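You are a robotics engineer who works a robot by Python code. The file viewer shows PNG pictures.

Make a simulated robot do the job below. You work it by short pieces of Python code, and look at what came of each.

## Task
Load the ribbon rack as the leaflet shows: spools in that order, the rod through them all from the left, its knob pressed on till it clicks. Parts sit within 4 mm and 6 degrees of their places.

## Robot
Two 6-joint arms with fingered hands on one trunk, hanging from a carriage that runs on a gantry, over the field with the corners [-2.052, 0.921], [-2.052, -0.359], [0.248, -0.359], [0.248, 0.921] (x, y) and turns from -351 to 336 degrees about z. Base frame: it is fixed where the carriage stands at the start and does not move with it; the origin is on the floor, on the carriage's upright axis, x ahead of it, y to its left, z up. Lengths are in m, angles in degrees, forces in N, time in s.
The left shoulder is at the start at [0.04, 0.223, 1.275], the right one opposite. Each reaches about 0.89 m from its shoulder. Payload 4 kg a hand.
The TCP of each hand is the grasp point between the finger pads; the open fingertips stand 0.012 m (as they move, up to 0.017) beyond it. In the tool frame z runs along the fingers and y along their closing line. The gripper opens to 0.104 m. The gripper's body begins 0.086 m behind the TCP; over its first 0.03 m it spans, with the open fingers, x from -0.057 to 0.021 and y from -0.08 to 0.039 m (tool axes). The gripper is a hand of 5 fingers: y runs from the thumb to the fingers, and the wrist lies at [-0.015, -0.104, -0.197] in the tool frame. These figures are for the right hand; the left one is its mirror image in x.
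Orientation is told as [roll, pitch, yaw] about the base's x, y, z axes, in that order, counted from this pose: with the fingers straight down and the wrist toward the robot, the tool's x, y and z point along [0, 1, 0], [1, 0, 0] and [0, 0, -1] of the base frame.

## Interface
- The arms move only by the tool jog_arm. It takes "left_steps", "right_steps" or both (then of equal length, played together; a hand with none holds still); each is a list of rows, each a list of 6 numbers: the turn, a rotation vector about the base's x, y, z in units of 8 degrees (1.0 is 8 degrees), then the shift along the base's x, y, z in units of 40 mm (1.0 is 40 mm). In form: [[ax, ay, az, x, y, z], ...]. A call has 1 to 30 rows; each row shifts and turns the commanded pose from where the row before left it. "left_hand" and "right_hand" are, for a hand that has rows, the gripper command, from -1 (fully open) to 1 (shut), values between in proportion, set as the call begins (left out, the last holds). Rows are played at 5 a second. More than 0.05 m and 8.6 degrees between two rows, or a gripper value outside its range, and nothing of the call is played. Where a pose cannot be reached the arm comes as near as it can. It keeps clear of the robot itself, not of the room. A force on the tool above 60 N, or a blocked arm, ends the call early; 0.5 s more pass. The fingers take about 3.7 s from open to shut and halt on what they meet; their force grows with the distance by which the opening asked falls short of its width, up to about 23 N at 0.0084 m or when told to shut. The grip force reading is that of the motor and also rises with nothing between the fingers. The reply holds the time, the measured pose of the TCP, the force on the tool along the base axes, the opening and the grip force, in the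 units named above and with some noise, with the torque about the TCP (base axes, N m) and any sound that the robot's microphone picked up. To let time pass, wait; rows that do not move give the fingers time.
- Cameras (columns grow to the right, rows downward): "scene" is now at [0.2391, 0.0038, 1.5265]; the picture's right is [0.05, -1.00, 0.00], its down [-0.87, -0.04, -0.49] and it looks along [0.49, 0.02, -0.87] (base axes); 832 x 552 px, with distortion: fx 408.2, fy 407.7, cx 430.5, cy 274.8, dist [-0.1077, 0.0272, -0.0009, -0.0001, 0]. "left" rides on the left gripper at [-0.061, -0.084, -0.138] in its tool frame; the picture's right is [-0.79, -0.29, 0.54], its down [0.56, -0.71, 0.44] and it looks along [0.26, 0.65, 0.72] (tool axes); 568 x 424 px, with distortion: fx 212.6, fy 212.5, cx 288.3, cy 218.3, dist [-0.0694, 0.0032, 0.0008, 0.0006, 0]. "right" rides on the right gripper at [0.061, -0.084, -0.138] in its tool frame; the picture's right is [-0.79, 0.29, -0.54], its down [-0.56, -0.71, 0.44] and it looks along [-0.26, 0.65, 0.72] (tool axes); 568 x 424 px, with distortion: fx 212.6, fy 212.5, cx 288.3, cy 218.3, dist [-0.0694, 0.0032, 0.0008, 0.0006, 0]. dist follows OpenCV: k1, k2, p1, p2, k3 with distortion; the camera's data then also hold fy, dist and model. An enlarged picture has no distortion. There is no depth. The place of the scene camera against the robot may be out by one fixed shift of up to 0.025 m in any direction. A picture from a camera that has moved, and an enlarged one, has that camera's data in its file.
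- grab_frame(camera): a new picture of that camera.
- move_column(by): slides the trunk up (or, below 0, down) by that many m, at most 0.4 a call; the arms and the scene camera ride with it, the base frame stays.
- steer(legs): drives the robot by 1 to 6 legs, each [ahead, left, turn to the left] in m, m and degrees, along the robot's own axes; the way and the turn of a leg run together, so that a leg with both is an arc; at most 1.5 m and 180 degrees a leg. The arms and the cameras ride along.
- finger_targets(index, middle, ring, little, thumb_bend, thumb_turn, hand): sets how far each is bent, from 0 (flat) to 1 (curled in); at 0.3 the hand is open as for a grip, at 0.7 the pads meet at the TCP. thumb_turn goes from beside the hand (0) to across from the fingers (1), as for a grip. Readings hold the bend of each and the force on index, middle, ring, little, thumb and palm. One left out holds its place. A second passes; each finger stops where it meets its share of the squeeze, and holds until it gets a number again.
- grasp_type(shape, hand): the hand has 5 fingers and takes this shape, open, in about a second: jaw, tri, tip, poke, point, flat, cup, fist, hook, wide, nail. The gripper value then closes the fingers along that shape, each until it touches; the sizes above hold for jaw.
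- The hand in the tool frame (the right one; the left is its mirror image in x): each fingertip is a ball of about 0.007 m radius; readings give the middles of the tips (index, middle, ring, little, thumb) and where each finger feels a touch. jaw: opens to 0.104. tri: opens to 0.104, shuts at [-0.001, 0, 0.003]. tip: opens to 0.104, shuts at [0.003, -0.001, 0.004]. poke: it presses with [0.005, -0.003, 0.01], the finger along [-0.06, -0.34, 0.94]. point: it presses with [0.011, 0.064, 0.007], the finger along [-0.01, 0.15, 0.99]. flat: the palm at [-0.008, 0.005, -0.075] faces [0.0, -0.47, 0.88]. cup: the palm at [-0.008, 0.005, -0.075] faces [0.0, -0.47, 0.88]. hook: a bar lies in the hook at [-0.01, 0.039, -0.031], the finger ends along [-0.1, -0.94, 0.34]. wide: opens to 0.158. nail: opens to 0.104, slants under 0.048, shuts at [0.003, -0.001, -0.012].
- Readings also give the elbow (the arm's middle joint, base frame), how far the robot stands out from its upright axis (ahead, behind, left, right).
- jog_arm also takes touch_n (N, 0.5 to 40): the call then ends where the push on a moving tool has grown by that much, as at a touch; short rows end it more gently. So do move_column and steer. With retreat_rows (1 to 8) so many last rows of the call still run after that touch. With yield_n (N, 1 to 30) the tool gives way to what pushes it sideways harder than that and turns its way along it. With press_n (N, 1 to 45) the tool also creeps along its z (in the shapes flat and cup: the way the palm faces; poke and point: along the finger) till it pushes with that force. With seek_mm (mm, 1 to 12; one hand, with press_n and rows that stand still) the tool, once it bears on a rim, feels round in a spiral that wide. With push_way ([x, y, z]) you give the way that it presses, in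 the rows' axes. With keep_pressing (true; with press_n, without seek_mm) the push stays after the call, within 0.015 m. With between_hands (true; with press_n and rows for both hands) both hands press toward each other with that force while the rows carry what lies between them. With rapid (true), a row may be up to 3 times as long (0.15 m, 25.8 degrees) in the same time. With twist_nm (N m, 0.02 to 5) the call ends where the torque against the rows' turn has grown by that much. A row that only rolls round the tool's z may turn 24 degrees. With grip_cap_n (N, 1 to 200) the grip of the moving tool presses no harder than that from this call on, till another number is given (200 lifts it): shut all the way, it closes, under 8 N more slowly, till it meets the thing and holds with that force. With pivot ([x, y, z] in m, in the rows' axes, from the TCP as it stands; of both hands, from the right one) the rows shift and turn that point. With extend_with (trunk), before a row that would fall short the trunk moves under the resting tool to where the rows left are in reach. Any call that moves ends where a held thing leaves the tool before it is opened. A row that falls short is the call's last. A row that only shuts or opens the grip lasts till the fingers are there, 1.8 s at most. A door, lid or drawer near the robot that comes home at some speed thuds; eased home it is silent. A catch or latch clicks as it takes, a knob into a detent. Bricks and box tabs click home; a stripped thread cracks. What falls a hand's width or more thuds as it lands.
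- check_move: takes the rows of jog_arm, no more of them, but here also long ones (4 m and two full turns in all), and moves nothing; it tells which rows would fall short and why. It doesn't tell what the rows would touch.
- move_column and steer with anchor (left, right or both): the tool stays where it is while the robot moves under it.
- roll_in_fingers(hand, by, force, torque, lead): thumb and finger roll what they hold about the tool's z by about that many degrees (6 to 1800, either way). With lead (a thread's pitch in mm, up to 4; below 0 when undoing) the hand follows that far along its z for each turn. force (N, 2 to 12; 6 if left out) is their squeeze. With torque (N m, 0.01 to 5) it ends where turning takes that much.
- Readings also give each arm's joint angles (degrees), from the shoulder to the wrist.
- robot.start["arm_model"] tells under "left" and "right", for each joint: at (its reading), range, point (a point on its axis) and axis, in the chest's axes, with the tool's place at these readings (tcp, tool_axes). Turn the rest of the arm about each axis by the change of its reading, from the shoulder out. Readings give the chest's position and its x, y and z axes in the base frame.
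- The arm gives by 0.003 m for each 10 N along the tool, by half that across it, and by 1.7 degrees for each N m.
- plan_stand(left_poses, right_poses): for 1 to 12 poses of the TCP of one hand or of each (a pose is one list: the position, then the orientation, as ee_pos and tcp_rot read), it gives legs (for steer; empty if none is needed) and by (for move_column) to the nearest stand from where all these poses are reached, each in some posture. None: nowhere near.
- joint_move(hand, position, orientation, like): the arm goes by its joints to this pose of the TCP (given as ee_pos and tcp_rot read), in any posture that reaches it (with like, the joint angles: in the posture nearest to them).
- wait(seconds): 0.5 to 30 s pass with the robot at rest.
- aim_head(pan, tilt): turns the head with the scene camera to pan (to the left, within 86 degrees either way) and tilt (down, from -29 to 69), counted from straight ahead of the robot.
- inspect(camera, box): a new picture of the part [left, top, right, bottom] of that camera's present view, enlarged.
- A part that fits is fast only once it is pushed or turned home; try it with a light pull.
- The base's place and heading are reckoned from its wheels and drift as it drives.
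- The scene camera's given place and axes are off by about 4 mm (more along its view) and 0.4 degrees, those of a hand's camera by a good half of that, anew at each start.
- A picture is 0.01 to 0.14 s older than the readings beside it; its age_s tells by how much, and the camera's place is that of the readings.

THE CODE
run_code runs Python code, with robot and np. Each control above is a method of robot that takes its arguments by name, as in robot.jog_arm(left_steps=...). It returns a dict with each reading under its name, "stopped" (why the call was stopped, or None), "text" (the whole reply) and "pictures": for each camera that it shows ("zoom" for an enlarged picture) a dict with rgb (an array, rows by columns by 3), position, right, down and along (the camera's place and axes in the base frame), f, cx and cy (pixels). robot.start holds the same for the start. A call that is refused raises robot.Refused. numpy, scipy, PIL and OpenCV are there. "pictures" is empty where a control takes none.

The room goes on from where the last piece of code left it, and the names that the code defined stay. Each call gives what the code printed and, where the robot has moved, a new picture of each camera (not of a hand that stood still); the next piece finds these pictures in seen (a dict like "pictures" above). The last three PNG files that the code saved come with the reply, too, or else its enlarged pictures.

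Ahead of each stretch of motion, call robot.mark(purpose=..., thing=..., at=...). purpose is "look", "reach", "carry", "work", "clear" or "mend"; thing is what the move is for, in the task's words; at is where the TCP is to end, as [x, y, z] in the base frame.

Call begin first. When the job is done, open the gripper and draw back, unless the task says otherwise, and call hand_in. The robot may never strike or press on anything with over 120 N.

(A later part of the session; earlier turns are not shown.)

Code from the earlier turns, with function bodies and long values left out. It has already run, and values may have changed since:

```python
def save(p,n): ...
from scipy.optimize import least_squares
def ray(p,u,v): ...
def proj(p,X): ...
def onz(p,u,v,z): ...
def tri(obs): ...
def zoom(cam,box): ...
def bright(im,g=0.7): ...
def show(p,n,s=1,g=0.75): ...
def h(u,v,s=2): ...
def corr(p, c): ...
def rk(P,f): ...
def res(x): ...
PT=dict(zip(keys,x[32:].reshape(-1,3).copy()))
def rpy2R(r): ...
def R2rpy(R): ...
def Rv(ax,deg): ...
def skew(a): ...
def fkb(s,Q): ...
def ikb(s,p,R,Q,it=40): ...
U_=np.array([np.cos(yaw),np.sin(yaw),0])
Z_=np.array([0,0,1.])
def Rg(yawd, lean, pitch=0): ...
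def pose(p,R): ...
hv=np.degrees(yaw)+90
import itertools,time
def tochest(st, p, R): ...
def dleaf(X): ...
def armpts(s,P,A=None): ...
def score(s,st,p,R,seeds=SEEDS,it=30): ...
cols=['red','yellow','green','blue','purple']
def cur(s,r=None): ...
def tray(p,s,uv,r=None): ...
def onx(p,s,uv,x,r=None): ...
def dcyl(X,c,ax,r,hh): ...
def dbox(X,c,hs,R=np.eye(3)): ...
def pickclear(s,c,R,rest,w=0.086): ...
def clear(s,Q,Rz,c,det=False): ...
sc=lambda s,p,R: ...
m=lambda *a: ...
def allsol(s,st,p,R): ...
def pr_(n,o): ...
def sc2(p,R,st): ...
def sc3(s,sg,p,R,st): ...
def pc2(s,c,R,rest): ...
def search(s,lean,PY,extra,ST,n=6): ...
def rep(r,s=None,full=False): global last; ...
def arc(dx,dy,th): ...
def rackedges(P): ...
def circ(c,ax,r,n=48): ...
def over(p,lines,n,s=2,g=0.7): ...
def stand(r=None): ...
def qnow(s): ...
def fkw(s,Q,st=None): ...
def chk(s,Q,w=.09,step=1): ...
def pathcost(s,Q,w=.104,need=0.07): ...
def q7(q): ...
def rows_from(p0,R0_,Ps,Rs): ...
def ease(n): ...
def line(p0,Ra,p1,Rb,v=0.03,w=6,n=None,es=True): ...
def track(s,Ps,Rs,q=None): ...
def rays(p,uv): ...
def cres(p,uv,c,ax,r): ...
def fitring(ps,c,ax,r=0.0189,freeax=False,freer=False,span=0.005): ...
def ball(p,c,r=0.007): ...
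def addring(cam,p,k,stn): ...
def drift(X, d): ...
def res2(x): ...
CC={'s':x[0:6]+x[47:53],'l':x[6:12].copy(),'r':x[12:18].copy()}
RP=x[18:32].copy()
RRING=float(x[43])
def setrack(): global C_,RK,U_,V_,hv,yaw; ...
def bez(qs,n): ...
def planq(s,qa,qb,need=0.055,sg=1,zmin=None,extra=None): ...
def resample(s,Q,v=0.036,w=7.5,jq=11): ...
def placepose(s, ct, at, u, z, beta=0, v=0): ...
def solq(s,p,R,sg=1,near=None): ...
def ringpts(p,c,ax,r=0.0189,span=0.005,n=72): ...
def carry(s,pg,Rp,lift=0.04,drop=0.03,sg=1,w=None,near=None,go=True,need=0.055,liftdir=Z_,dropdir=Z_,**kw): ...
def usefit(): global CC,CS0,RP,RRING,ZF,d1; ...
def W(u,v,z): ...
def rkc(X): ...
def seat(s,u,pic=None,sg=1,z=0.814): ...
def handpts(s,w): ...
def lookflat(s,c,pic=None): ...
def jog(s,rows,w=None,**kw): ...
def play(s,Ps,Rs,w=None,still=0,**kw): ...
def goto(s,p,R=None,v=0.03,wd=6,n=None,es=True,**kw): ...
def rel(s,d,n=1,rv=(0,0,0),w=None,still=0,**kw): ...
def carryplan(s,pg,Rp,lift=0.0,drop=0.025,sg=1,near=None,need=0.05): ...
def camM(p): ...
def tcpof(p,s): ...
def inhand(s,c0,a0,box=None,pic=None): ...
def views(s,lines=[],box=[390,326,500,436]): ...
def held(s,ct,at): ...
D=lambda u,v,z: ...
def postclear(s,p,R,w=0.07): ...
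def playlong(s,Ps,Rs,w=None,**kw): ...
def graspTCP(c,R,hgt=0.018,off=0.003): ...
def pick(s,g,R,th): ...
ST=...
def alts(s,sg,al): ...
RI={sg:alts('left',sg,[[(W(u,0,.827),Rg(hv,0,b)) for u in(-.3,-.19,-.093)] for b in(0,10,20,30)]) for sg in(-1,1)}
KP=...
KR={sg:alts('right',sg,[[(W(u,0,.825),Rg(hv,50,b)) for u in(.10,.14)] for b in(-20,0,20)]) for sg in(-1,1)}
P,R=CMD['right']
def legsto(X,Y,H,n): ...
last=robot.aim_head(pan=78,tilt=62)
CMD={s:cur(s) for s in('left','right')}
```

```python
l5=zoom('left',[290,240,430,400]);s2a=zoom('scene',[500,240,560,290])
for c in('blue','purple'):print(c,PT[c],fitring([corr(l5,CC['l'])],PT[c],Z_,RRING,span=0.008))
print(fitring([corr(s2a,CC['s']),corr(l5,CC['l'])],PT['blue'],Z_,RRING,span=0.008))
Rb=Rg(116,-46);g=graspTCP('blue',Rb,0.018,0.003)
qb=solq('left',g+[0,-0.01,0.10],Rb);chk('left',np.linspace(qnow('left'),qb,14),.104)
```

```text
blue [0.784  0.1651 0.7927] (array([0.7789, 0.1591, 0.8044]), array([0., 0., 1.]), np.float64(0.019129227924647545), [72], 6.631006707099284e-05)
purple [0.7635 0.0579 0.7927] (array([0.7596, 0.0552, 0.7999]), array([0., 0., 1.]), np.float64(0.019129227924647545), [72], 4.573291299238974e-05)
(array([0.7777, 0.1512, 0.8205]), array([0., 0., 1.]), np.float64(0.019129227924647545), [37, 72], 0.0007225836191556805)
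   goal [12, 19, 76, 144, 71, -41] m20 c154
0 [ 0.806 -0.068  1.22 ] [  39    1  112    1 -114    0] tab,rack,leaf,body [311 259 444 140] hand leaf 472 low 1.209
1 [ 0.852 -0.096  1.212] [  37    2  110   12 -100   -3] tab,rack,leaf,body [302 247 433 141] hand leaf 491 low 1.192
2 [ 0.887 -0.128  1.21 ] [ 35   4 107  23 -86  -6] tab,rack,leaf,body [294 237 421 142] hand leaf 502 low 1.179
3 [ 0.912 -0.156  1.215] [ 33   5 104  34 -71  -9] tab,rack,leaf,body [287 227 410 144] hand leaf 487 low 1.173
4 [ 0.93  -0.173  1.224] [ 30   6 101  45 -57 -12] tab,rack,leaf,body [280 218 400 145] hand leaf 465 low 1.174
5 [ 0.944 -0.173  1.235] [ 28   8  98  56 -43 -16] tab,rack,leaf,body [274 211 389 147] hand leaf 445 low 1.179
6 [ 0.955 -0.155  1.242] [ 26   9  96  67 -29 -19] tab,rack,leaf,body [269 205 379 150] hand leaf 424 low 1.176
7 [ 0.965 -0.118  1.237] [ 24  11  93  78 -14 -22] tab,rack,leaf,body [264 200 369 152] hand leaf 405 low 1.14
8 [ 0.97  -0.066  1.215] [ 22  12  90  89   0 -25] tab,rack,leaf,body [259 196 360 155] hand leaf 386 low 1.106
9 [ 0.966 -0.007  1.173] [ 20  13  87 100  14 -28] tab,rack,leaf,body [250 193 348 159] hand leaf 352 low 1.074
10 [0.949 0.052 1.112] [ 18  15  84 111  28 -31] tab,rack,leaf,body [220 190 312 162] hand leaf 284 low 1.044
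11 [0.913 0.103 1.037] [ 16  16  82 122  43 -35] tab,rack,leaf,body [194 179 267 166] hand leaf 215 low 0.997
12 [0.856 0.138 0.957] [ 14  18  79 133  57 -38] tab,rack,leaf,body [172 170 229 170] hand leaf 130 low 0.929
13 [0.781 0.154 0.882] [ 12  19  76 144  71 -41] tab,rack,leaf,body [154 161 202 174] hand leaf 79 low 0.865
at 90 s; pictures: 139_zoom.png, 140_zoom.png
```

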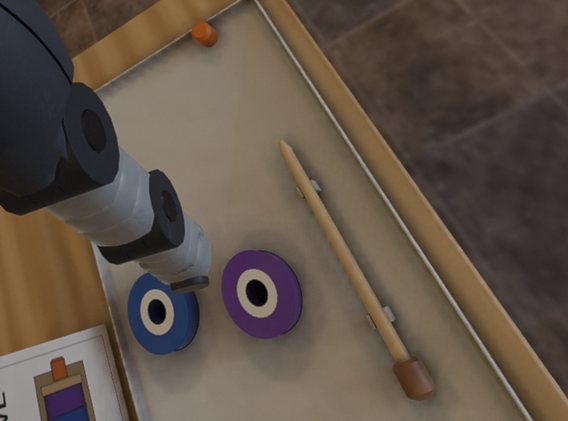

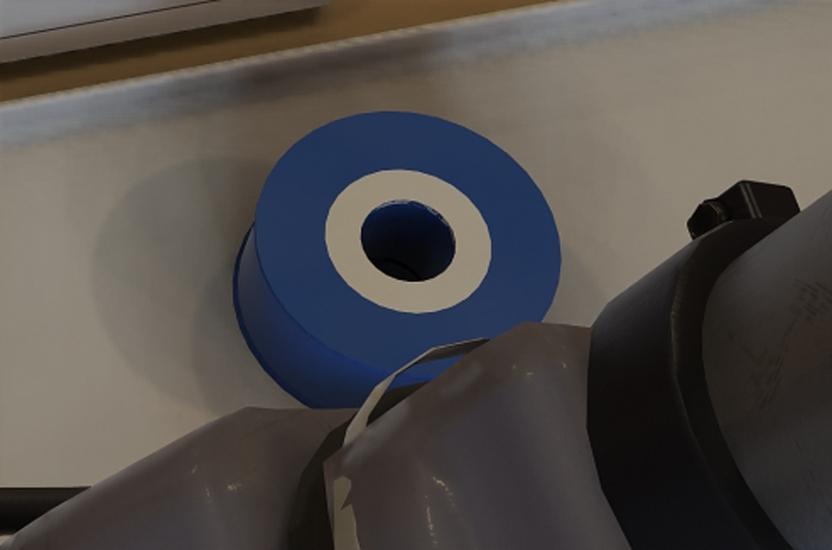

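```python
def jm(s,q):
    p,R=fkw(s,q);r=rep(robot.joint_move(hand=s,position=[float(v) for v in p[0]],orientation=[float(v) for v in R2rpy(R[0])],like=q7(q)),s);CMD[s]=(p[0],R[0]) if r['stopped'] is None else cur(s)
robot.mark(purpose='reach',thing='blue spool',at=[float(v) for v in g])
last=robot.grasp_type(shape='tri',hand='left')
jm('left',qb)
goto('left',g+[0,0,0.034],Rb,n=4,w=0.084)
cy=lookflat('left','blue','a.png')
s2b=zoom('scene',[375,300,475,390]);over(corr(s2b,CC['s']),rackedges(RP),'b.png')
l6=zoom('left',[180,160,380,400]);P,R=tcpof(l6,'left');tipsL=np.array(last['left_fingertips'])@R.T+P;q=corr(l6,CC['l']);over(q,[ball(q,t) for t in tipsL[[0,1,4]]],'c.png')
```

```text
t 95.7 stopped None
left ee_pos=[0.7817, 0.1544, 0.8828] tcp_rot=[-46.2, 0.0, 115.9] force=[0.8, -0.5, -0.6] moment=[-0.04, 0.04, -0.02] grip_width=0.104 finger forces=[0.1, 0.0, 0.0, 0.1, 0.0, 0.0] joint angles=[11.3, 19.2, 0.0, 76.3, 143.8, 71.2, -40.9]
t 97.0 stopped None
left ee_pos=[0.7827, 0.1638, 0.8168] tcp_rot=[-46.4, -0.1, 115.7] force=[0.4, -0.5, -0.1] moment=[0.01, -0.02, -0.01] grip_width=0.0823 finger forces=[0.0, 0.1, 0.0, 0.0, 0.1, 0.0] joint angles=[16.9, 16.6, 0.0, 56.7, 136.6, 59.7, -31.3]
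   left joints allow a turn about the tool's z of: [280.0, -30.0]
   lag mm [1.4 0.  0.5] deg [ 0.3 -0.3 -0.3]
blue seen [0.7822 0.1657 0.7943] model [0.784  0.1651 0.7927] [41] 0.028
at 97 s; pictures: scene, left, a.png, b.png, c.png
```

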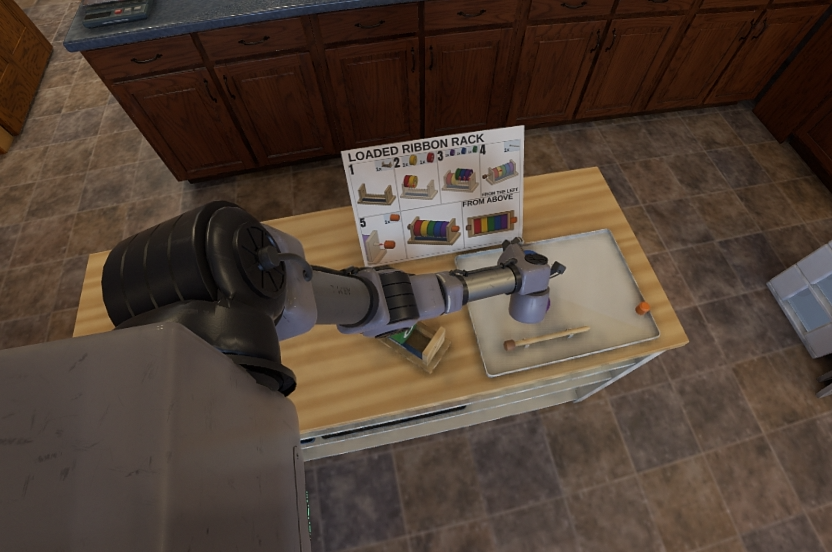

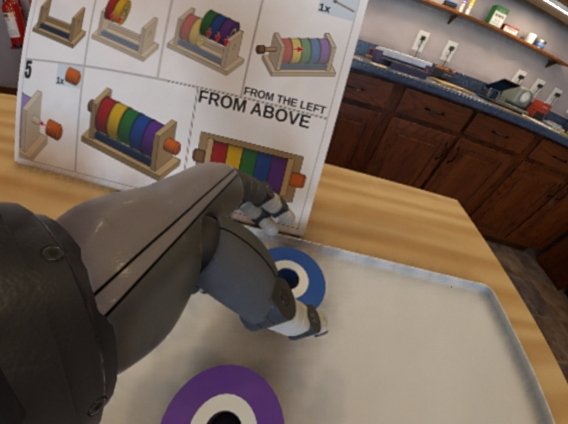

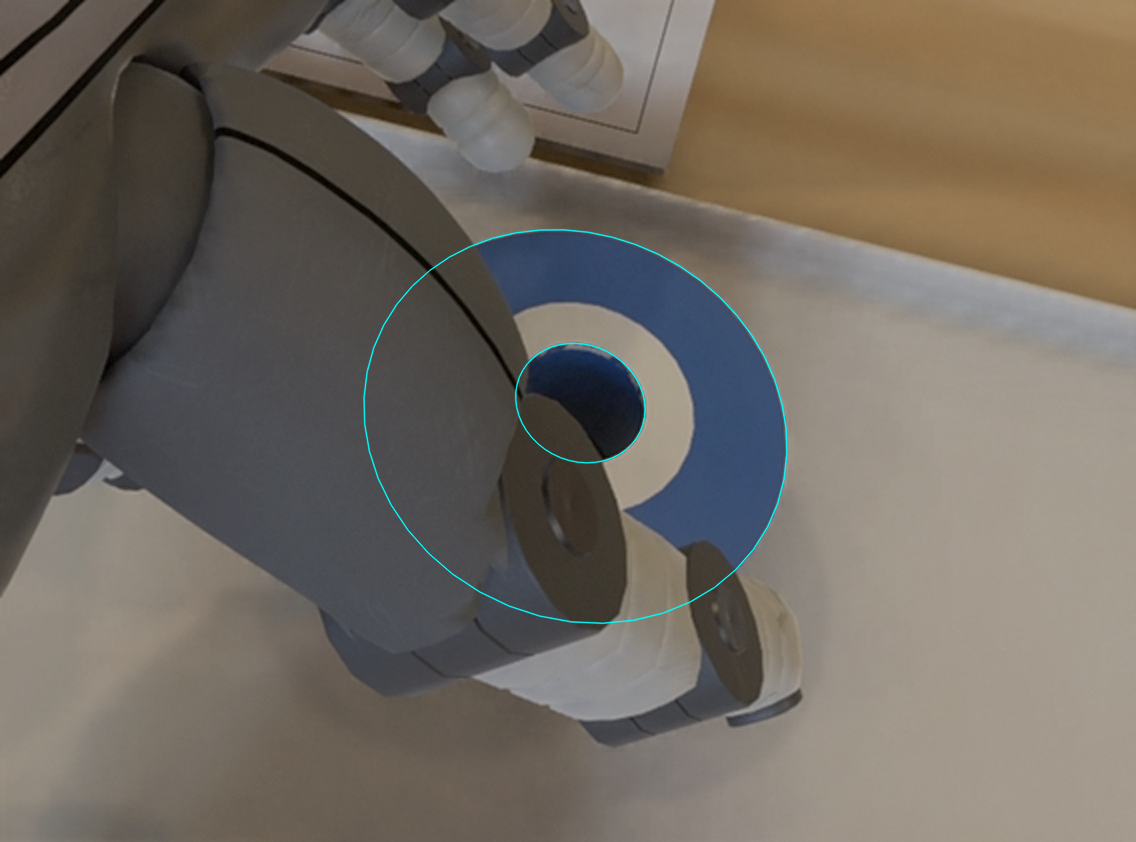

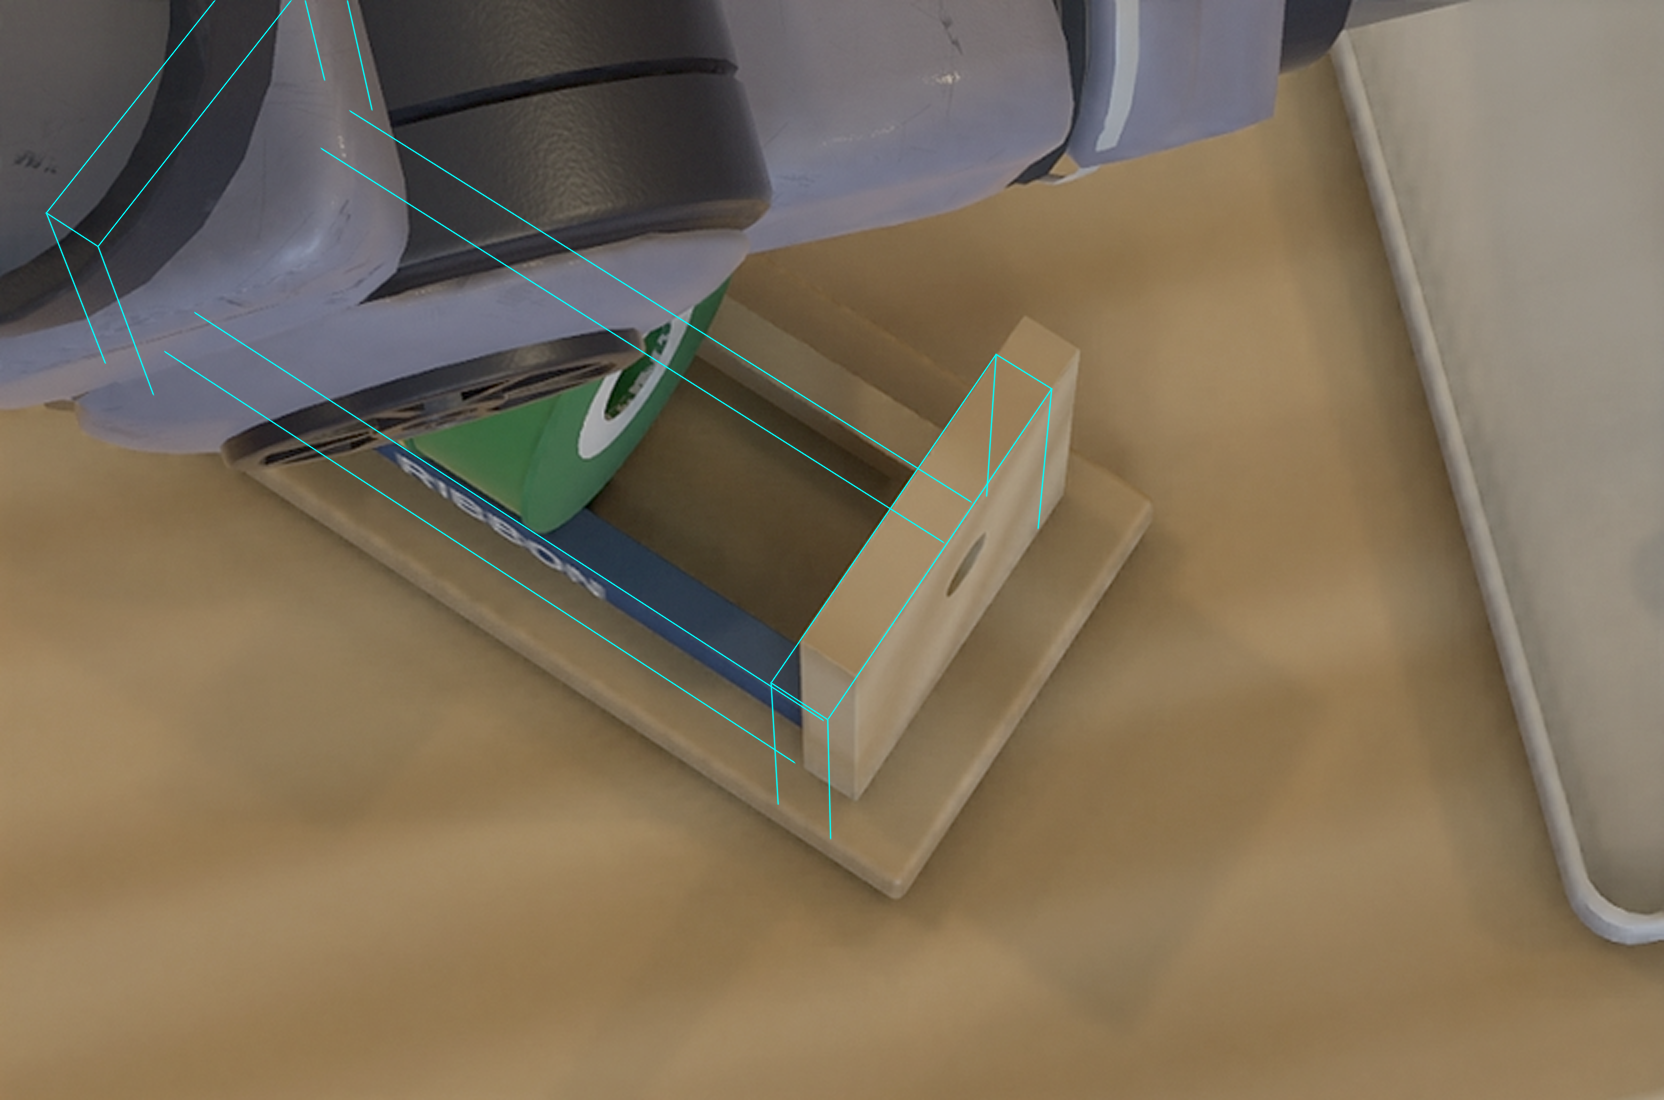

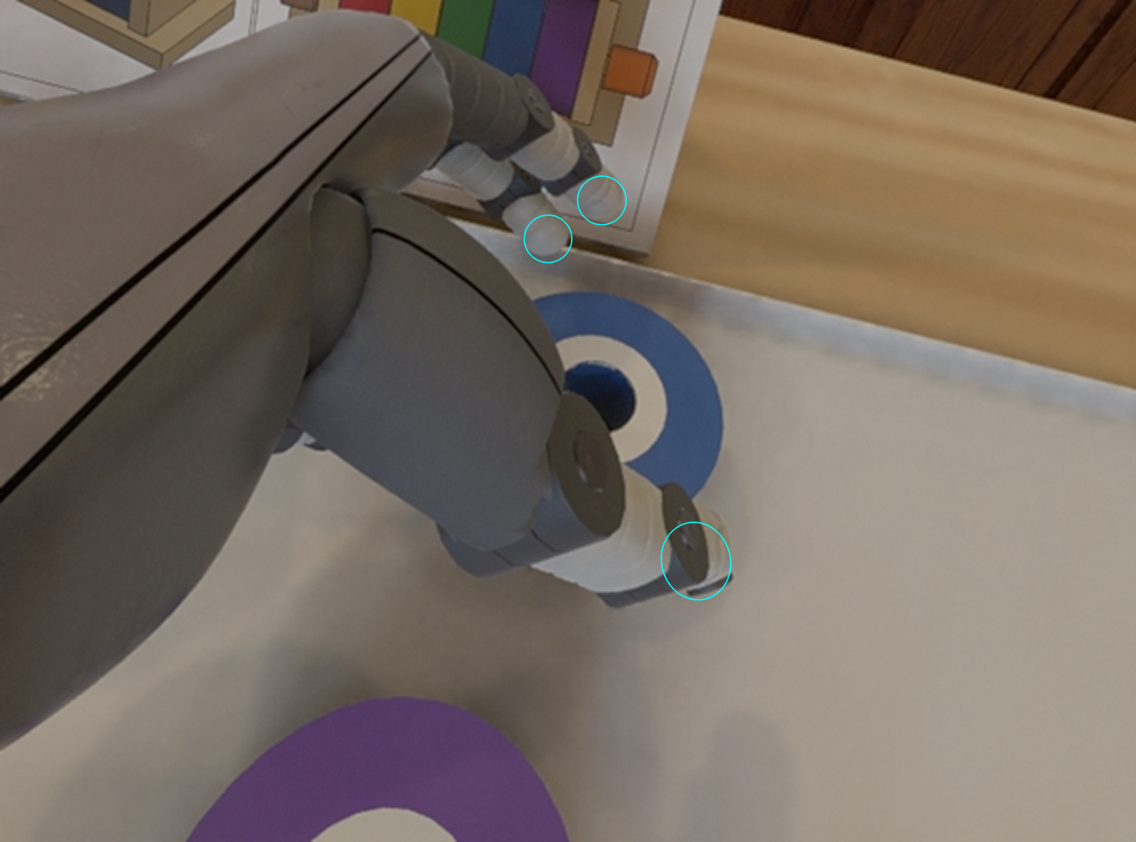

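```python
s2c=zoom('scene',[495,290,660,360])
PT['blue'][:2]=[0.7826,0.165];g=graspTCP('blue',Rb,0.0182,0.0025)
ct,at=pick('left',g,Rb,46)
```

```text
t 98.9 stopped None
left ee_pos=[0.7806, 0.1624, 0.783] tcp_rot=[-46.3, -0.1, 115.8] force=[-1.2, -0.2, 0.4] moment=[-0.03, 0.04, 0.01] grip_width=0.0838 finger forces=[0.0, 0.0, 0.0, 0.1, 0.1, 0.0] joint angles=[22.3, 14.7, 0.0, 42.1, 129.8, 53.4, -23.1]
   left joints allow a turn about the tool's z of: [70.0, -40.0]
   lag mm [ 0.2 -1.5  0.5] deg [ 0.2 -0.2 -0.2]
t 100.6 stopped None
left ee_pos=[0.7807, 0.1623, 0.7831] tcp_rot=[-46.3, 0.0, 115.8] force=[-1.2, 0.8, 0.1] moment=[-0.01, 0.02, 0.03] grip_width=0.0641 finger forces=[4.6, 3.4, 0.0, 0.1, 7.6, 0.1] joint angles=[22.3, 14.7, 0.0, 42.2, 129.9, 53.4, -23.2]
   left_mean force: [-0.02, 0.07, -0.01]
   left_touch: [[-0.008, 0.0323, 0.003], [0.0095, 0.0333, 0.0038], -, -, [0.0014, -0.0363, 0.002]]
   right_mean force: [-0.08, 0.04, -0.05]
   left joints allow a turn about the tool's z of: [70.0, -40.0]
   lag mm [ 0.3 -1.6  0.6] deg [ 0.1 -0.3 -0.2]
[[-0.0093, 0.037, 0.0033], [0.0104, 0.0374, 0.0035], [0.0263, -0.0069, -0.0602], [0.042, -0.01, -0.0658], [-0.0003, -0.0412, 0.0028]]
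face ctr [-0.0085  0.0002 -0.0066] axis [-0.7219  0.0039 -0.6919] theta 46.2 [68] 0.03 | in rack: face [0.1554 0.322  0.7943] axis [-0.0047  0.001   1.    ]
tips below face mm [np.float64(6.1), np.float64(20.5), np.float64(12.6)]
at 101 s; pictures: scene, left, a.png
```

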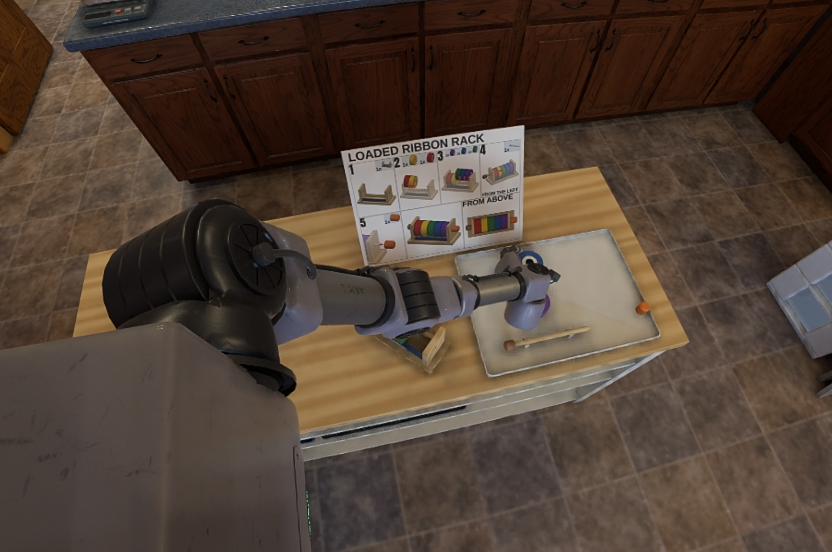

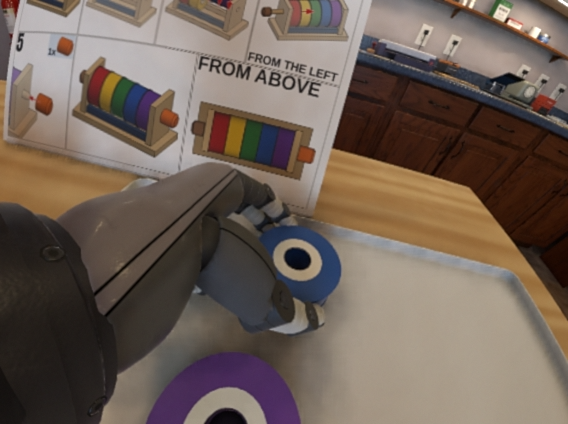

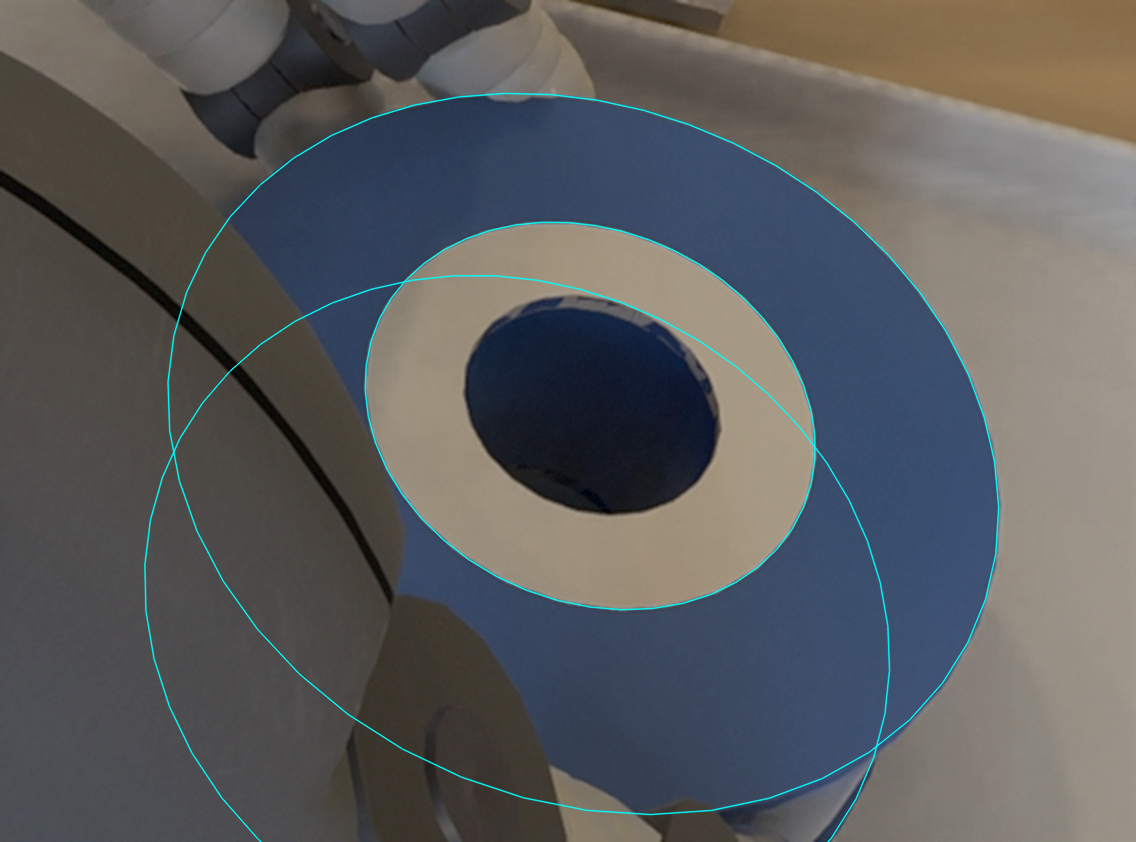

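```python
robot.mark(purpose='carry',thing='blue spool',at=[float(v) for v in W(0.022,0,0.817)])
pg,Rp=placepose('left',ct,at,0.036,0.866)
Ps,Rs=carryplan('left',pg,Rp,lift=0.04,drop=0.03);k=max(len(Ps)-29,10)
chk('left',track('left',Ps,Rs)[0],.07,4)
```

```text
goal [-35, 52, 81, -66, 76, -7] m31 c98
plan cost 0.951 clear [-16  24  34  45  49  50  56  68  86  95  66  21   0] 
 [[0.78, 0.164, 0.823], [0.761, 0.188, 0.892], [0.719, 0.178, 0.92], [0.683, 0.166, 0.939], [0.646, 0.129, 0.944], [0.578, 0.075, 0.926], [0.466, 0.026, 0.897]]
rows 33
0 [0.78  0.164 0.786] [ 22  15  43 131  54 -24] tab,rack,leaf,body [ 57 119 144 163] hand leaf 35 low 0.768
4 [0.78  0.17  0.827] [ 15  17  60 134  59 -32] tab,rack,leaf,body [ 86 122 159 168] hand leaf 50 low 0.812
8 [0.776 0.188 0.857] [  8  17  65 112  50 -29] tab,rack,leaf,body [ 58  64 141 169] hand leaf 53 low 0.833
12 [0.761 0.188 0.891] [ -1  19  71  83  41 -25] tab,rack,leaf,body [ 49  34 128 174] hand leaf 82 low 0.853
16 [0.734 0.18  0.913] [ -9  23  75  54  34 -20] tab,rack,leaf,body [ 74  50 118 185] hand leaf 102 low 0.867
20 [0.703 0.175 0.928] [-17  29  77  26  33 -16] tab,rack,leaf,body [109  49  97 202] hand leaf 105 low 0.886
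24 [0.674 0.157 0.942] [-24  37  78   0  37 -12] tab,rack,leaf,body [122  63  97 222] hand leaf 114 low 0.901
28 [0.632 0.115 0.941] [-29  46  77 -25  48  -9] tab,rack,leaf,body [146  97 100 240] hand leaf 111 low 0.924
32 [0.554 0.062 0.919] [-33  51  78 -48  63  -8] tab,rack,leaf,body [167 128  89 252] hand leaf 106 low 0.902
36 [0.466 0.026 0.897] [-35  52  81 -66  76  -7] tab,rack,leaf,body [174 131  98 254] hand leaf 116 low 0.88
39 [0.466 0.026 0.867] [-30  47  75 -72  79  -9] tab,rack,leaf,body [146 106  84 243] hand leaf 101 low 0.85
at 101 s; pictures: none, as the robot has not moved
```

```python
play('left',Ps[:k],Rs[:k]);ct2,at2=inhand('left',ct,at)
if last['stopped'] is None and np.linalg.norm(ct2-ct)<0.003 and np.degrees(np.arccos(at@at2))<4:
    play('left',Ps[k:],Rs[k:]);ct,at=inhand('left',ct2,at2)
    s2b=zoom('scene',[365,290,465,385]);show(s2b,'b.png',2)
    l7=zoom('left',[290,100,520,350]);over(corr(l7,CC['l']),rackedges(RP)+[circ(W(u,0,.815),U_,.035) for u in(-.045,-.017,.011)],'a.png');show(l7,'c.png',2)
```

```text
t 104.0 stopped None
left ee_pos=[0.772, 0.1908, 0.8755] tcp_rot=[-53.6, -31.9, 90.8] force=[-0.3, 0.0, -0.3] moment=[-0.03, -0.02, 0.04] grip_width=0.0643 finger forces=[4.3, 3.5, 0.0, 0.0, 7.9, 0.0] joint angles=[3.7, 18.1, 0.0, 68.3, 98.7, 45.2, -27.5]
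   left_touch: [[-0.0077, 0.0324, 0.0029], [0.0086, 0.0317, 0.0038], -, -, [0.0001, -0.0354, 0.0018]]
   left joints allow a turn about the tool's z of: [250.0, -70.0]
   lag mm [1.7 0.8 0.3] deg [-0.1  0.3 -0.2]
face ctr [-0.0088  0.0002 -0.0062] axis [-0.7241  0.0125 -0.6896] theta 46.4 [69] 0.028 | in rack: face [0.1329 0.3297 0.8847] axis [ 0.2835 -0.4451  0.8494]
t 110.2 stopped None
left ee_pos=[0.4657, 0.0268, 0.8681] tcp_rot=[43.9, 0.1, -135.6] force=[-0.2, 0.0, -1.5] moment=[-0.03, 0.02, -0.01] grip_width=0.0648 finger forces=[4.2, 3.6, 0.0, 0.0, 7.8, 0.0] joint angles=[-30.4, 47.2, 0.0, 74.9, -71.5, 79.0, -9.5]
   left_touch: [[-0.0083, 0.0321, 0.0033], [0.0105, 0.0319, 0.0036], -, -, [-0.0008, -0.035, 0.002]]
   left joints allow a turn about the tool's z of: [120.0, -160.0]
   lag mm [-0.5  0.4  1. ] deg [-0.  -0.2  0.2]
face ctr [-0.0086 -0.0001 -0.0064] axis [-0.7243  0.0034 -0.6895] theta 46.4 [68] 0.023 | in rack: face [0.0218 0.0001 0.8655] axis [-1.     -0.0038 -0.0032]
at 110 s; pictures: scene, left, b.png, a.png, c.png
```

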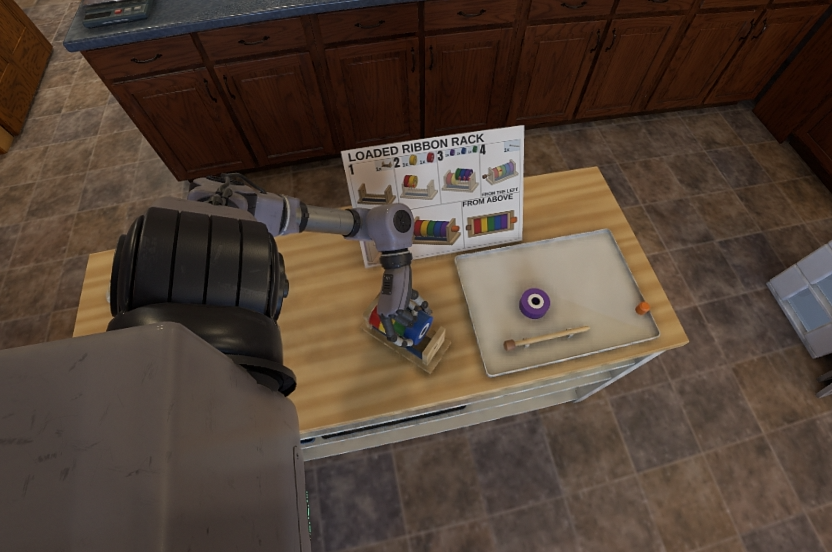

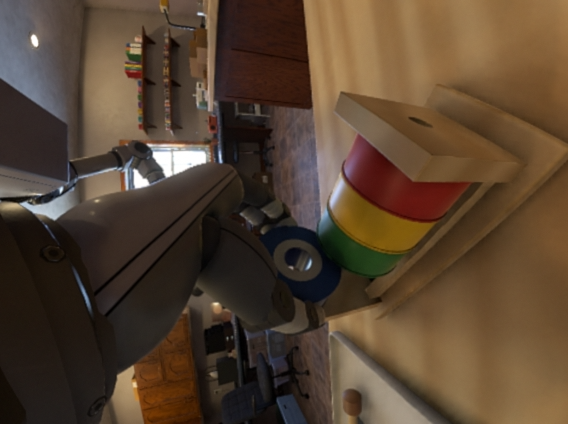

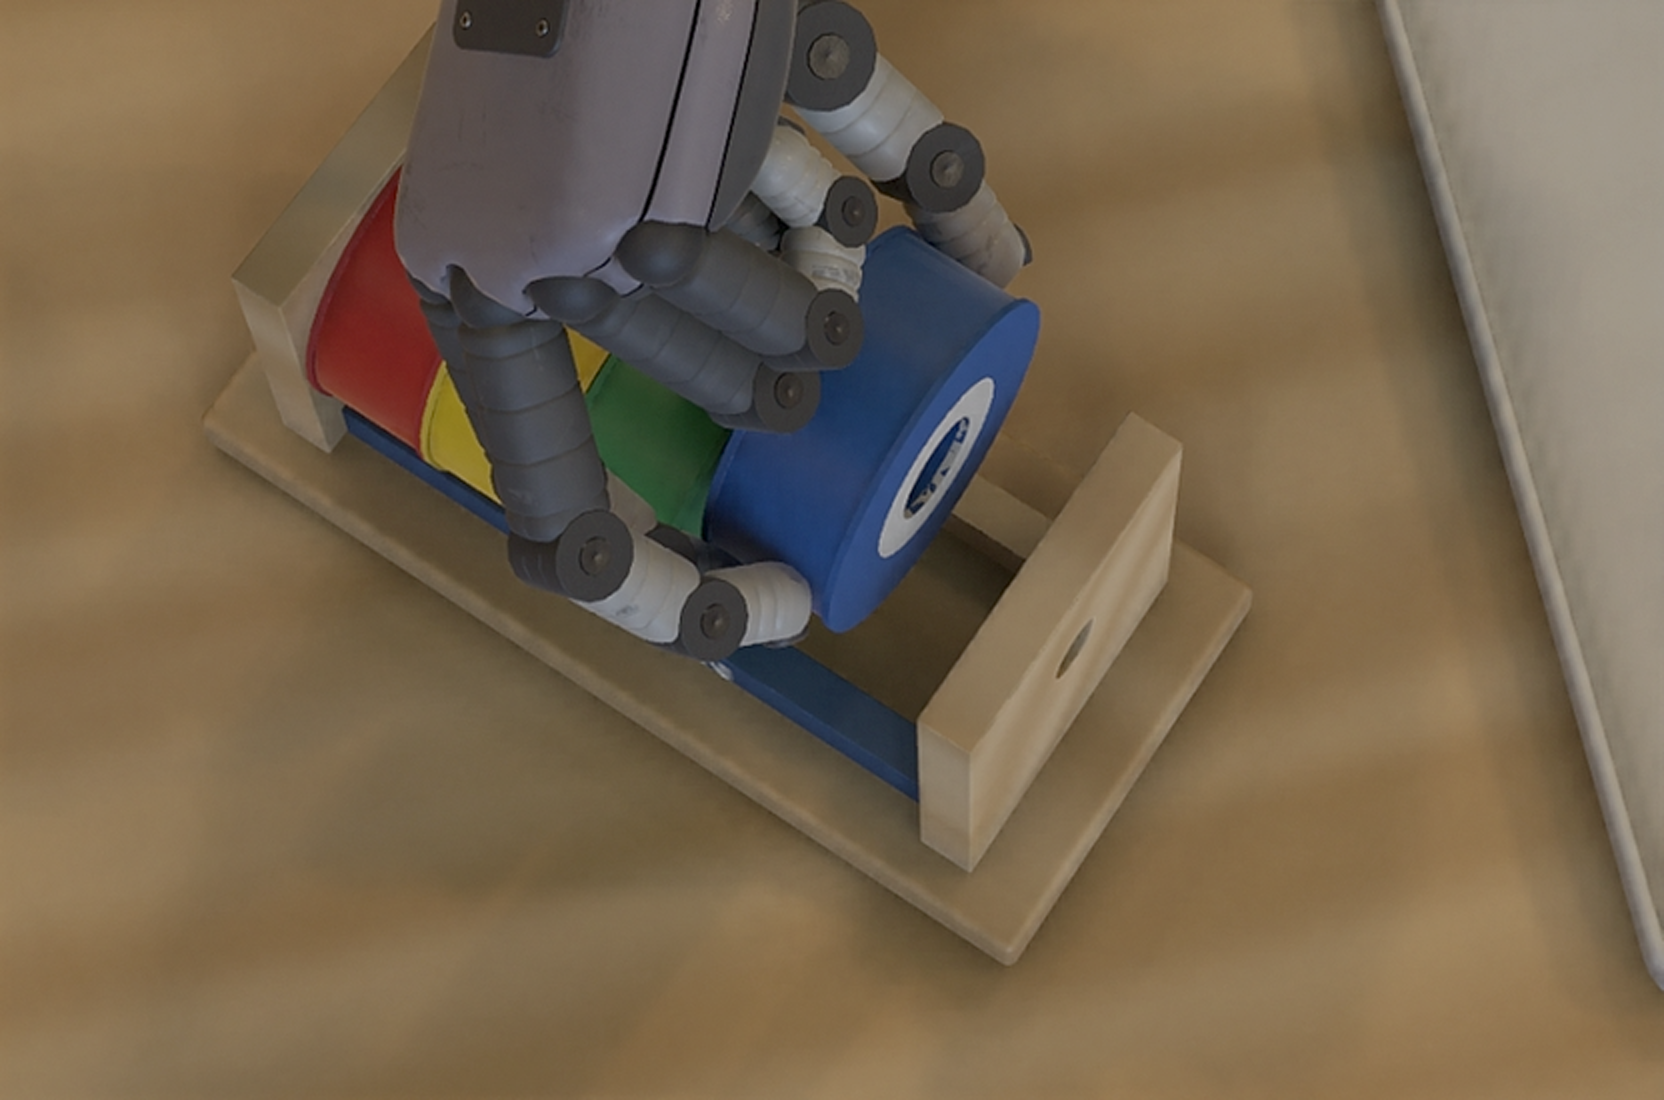

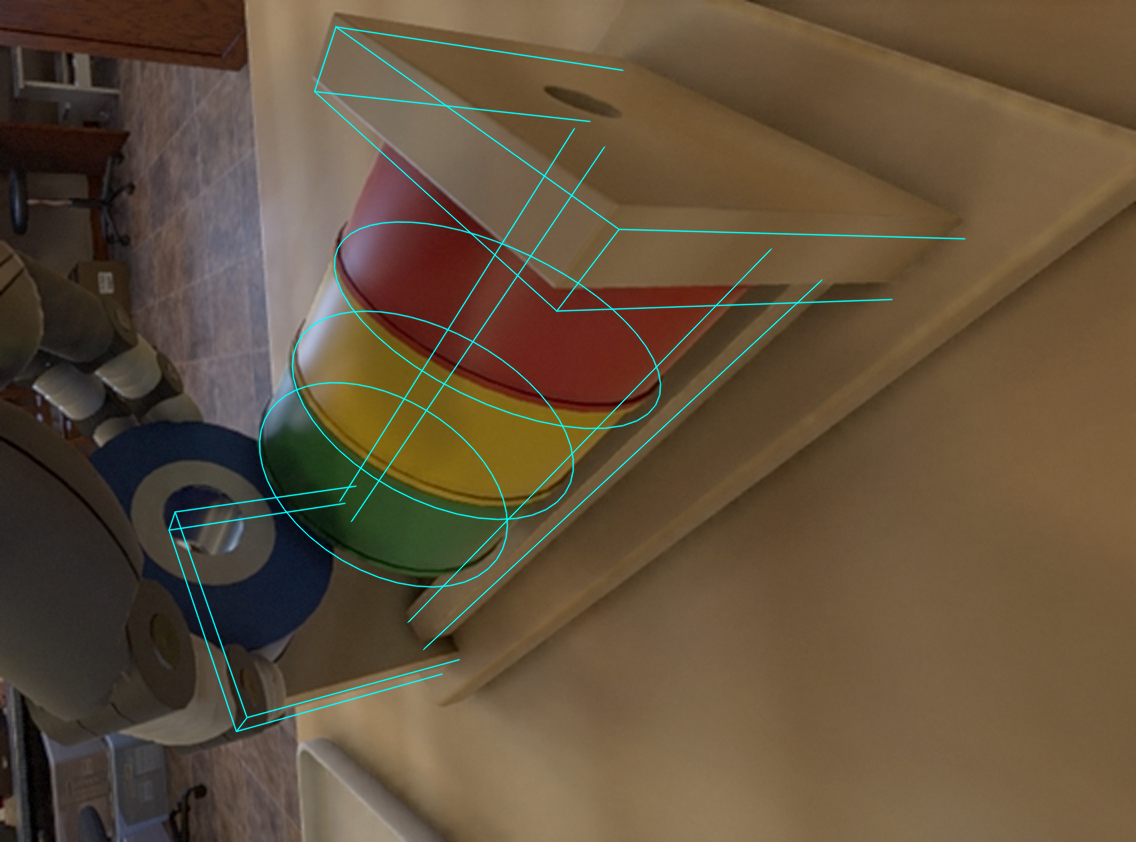

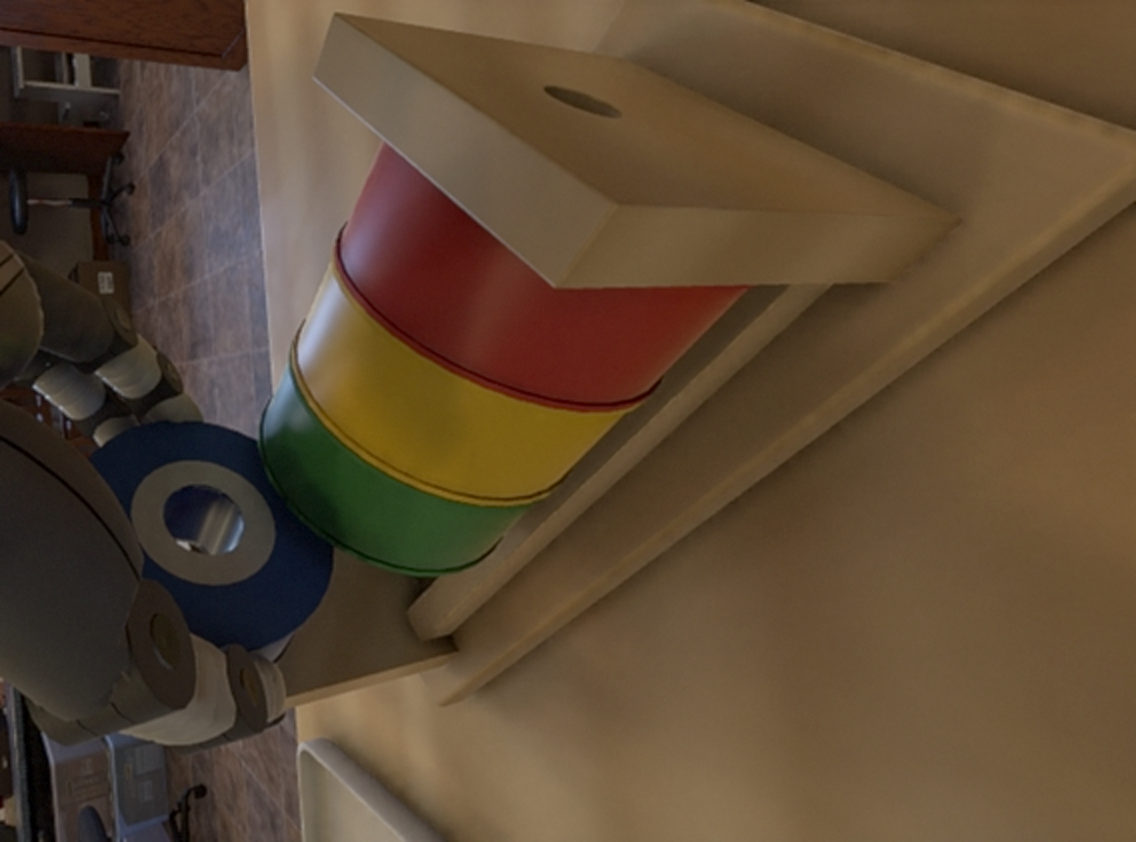

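```python
def shiftRP(P,d):
    P=P.copy();P[0]+=d[0];P[1]+=d[1];P[2]+=d[3];P[[3,7,10,11]]+=d[2];return P
def fitrack(p,pts,s=2):
    f=lambda d:np.r_[np.concatenate([proj(p,rk(shiftRP(RP,d),k))[0]-h(*uv,s) for k,uv in pts]),d/[.01,.01,.005,.01]]
    r=least_squares(f,np.zeros(4),x_scale=.001,loss='soft_l1');print('rack shift uvz',RK.T@r.x[:3],'yaw',np.degrees(r.x[3]).round(2),'res',r.fun[:-4].round(1));return shiftRP(RP,r.x)
def fitcam(p,pts,c0,s=2,extra=None):
    f=lambda c:np.r_[np.concatenate([proj(corr(p,c),rk(RP,k) if isinstance(k,str) else k)[0]-h(*uv,s) for k,uv in pts]),(c-c0)/([.02]*3+[.004]*3)]
    r=least_squares(f,c0,x_scale=.001,loss='soft_l1');print('cam',r.x,'res',r.fun[:-6].round(1));return r.x
RP1=RP.copy()
RP=fitrack(corr(l7,CC['l']),[('-L-t,-W,H',(334,13)),('-L,-W,H',(313,78)),('-L-t,W,H',(616,204)),('-L,W,H',(555,288)),('-L-t,W,zb',(961,220)),('-L,W,zb',(887,281)),('-L-t,-W,zb',(622,58)),('-L-t,0,zh',(583,101)),('L,W,zb',(457,651))]);setrack()
CS1=CC['s'].copy()
CC['s']=fitcam(s2b,[('L,W,H',(1132,410)),('L+t,W,H',(1183,445)),('L+t,-W,H',(970,757)),('L,-W,H',(918,722)),('L,-W,zb',(921,840)),('L+t,-W,zb',(971,873)),('L+t,0,zh',(1073,649)),('-L-t,-W,H',(232,277)),('-L,-W,H',(282,309)),('-L,-W,zb',(331,453)),('-L-t,-W,zb',(284,422))],CS1)
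ct,at=inhand('left',ct,at);P,R=tcpof(l7,'left');c=P+R@ct;a=R@at
q=corr(s2b,CC['s']);cc,aa,_,n,e=fitring([q],c-0.028*a,-a,RRING,freeax=True);o,d=q['position'],cc-q['position'];cc=o+d*(c[2]-o[2])/d[2]
print('scene right face',rkc(cc),RK.T@aa,n,'hand',rkc(c-0.028*a))
over(q,rackedges(RP)+[circ(c,a,.035),circ(c-.028*a,a,.035)]+[circ(W(u,0,.815),U_,.035) for u in(-.0728,-.0448,-.0168)],'b.png')
```

```text
rack shift uvz [-0.0018 -0.0023 -0.0003] yaw 0.04 res [ 0.4 -0.4  0.2 -0.2 -0.1 -0.  -0.4 -0.1  0.1  0.   0.9  0.4 -0.5  0.  -0.8  0.5  0.9 -0.6]
cam [ 0.005   0.0049 -0.0235 -0.0015  0.0025 -0.0115] res [-0.9  1.4 -0.1  0.2  0.6 -0.3 -0.2 -0.2  0.3 -0.   0.1 -0.3  1.3 -0.1 -0.1  0.1 -0.7 -0.1 -0.3 -0.3  0.4  0.2]
face ctr [-0.0086 -0.0001 -0.0064] axis [-0.7244  0.0032 -0.6894] theta 46.4 [69] 0.024 | in rack: face [0.0236 0.0024 0.8655] axis [-1.     -0.0028 -0.0034]
scene right face [0.0513 0.0026 0.8655] [1.     0.0025 0.007 ] [72] hand [0.0516 0.0025 0.8656]
at 110 s; pictures: b.png
```

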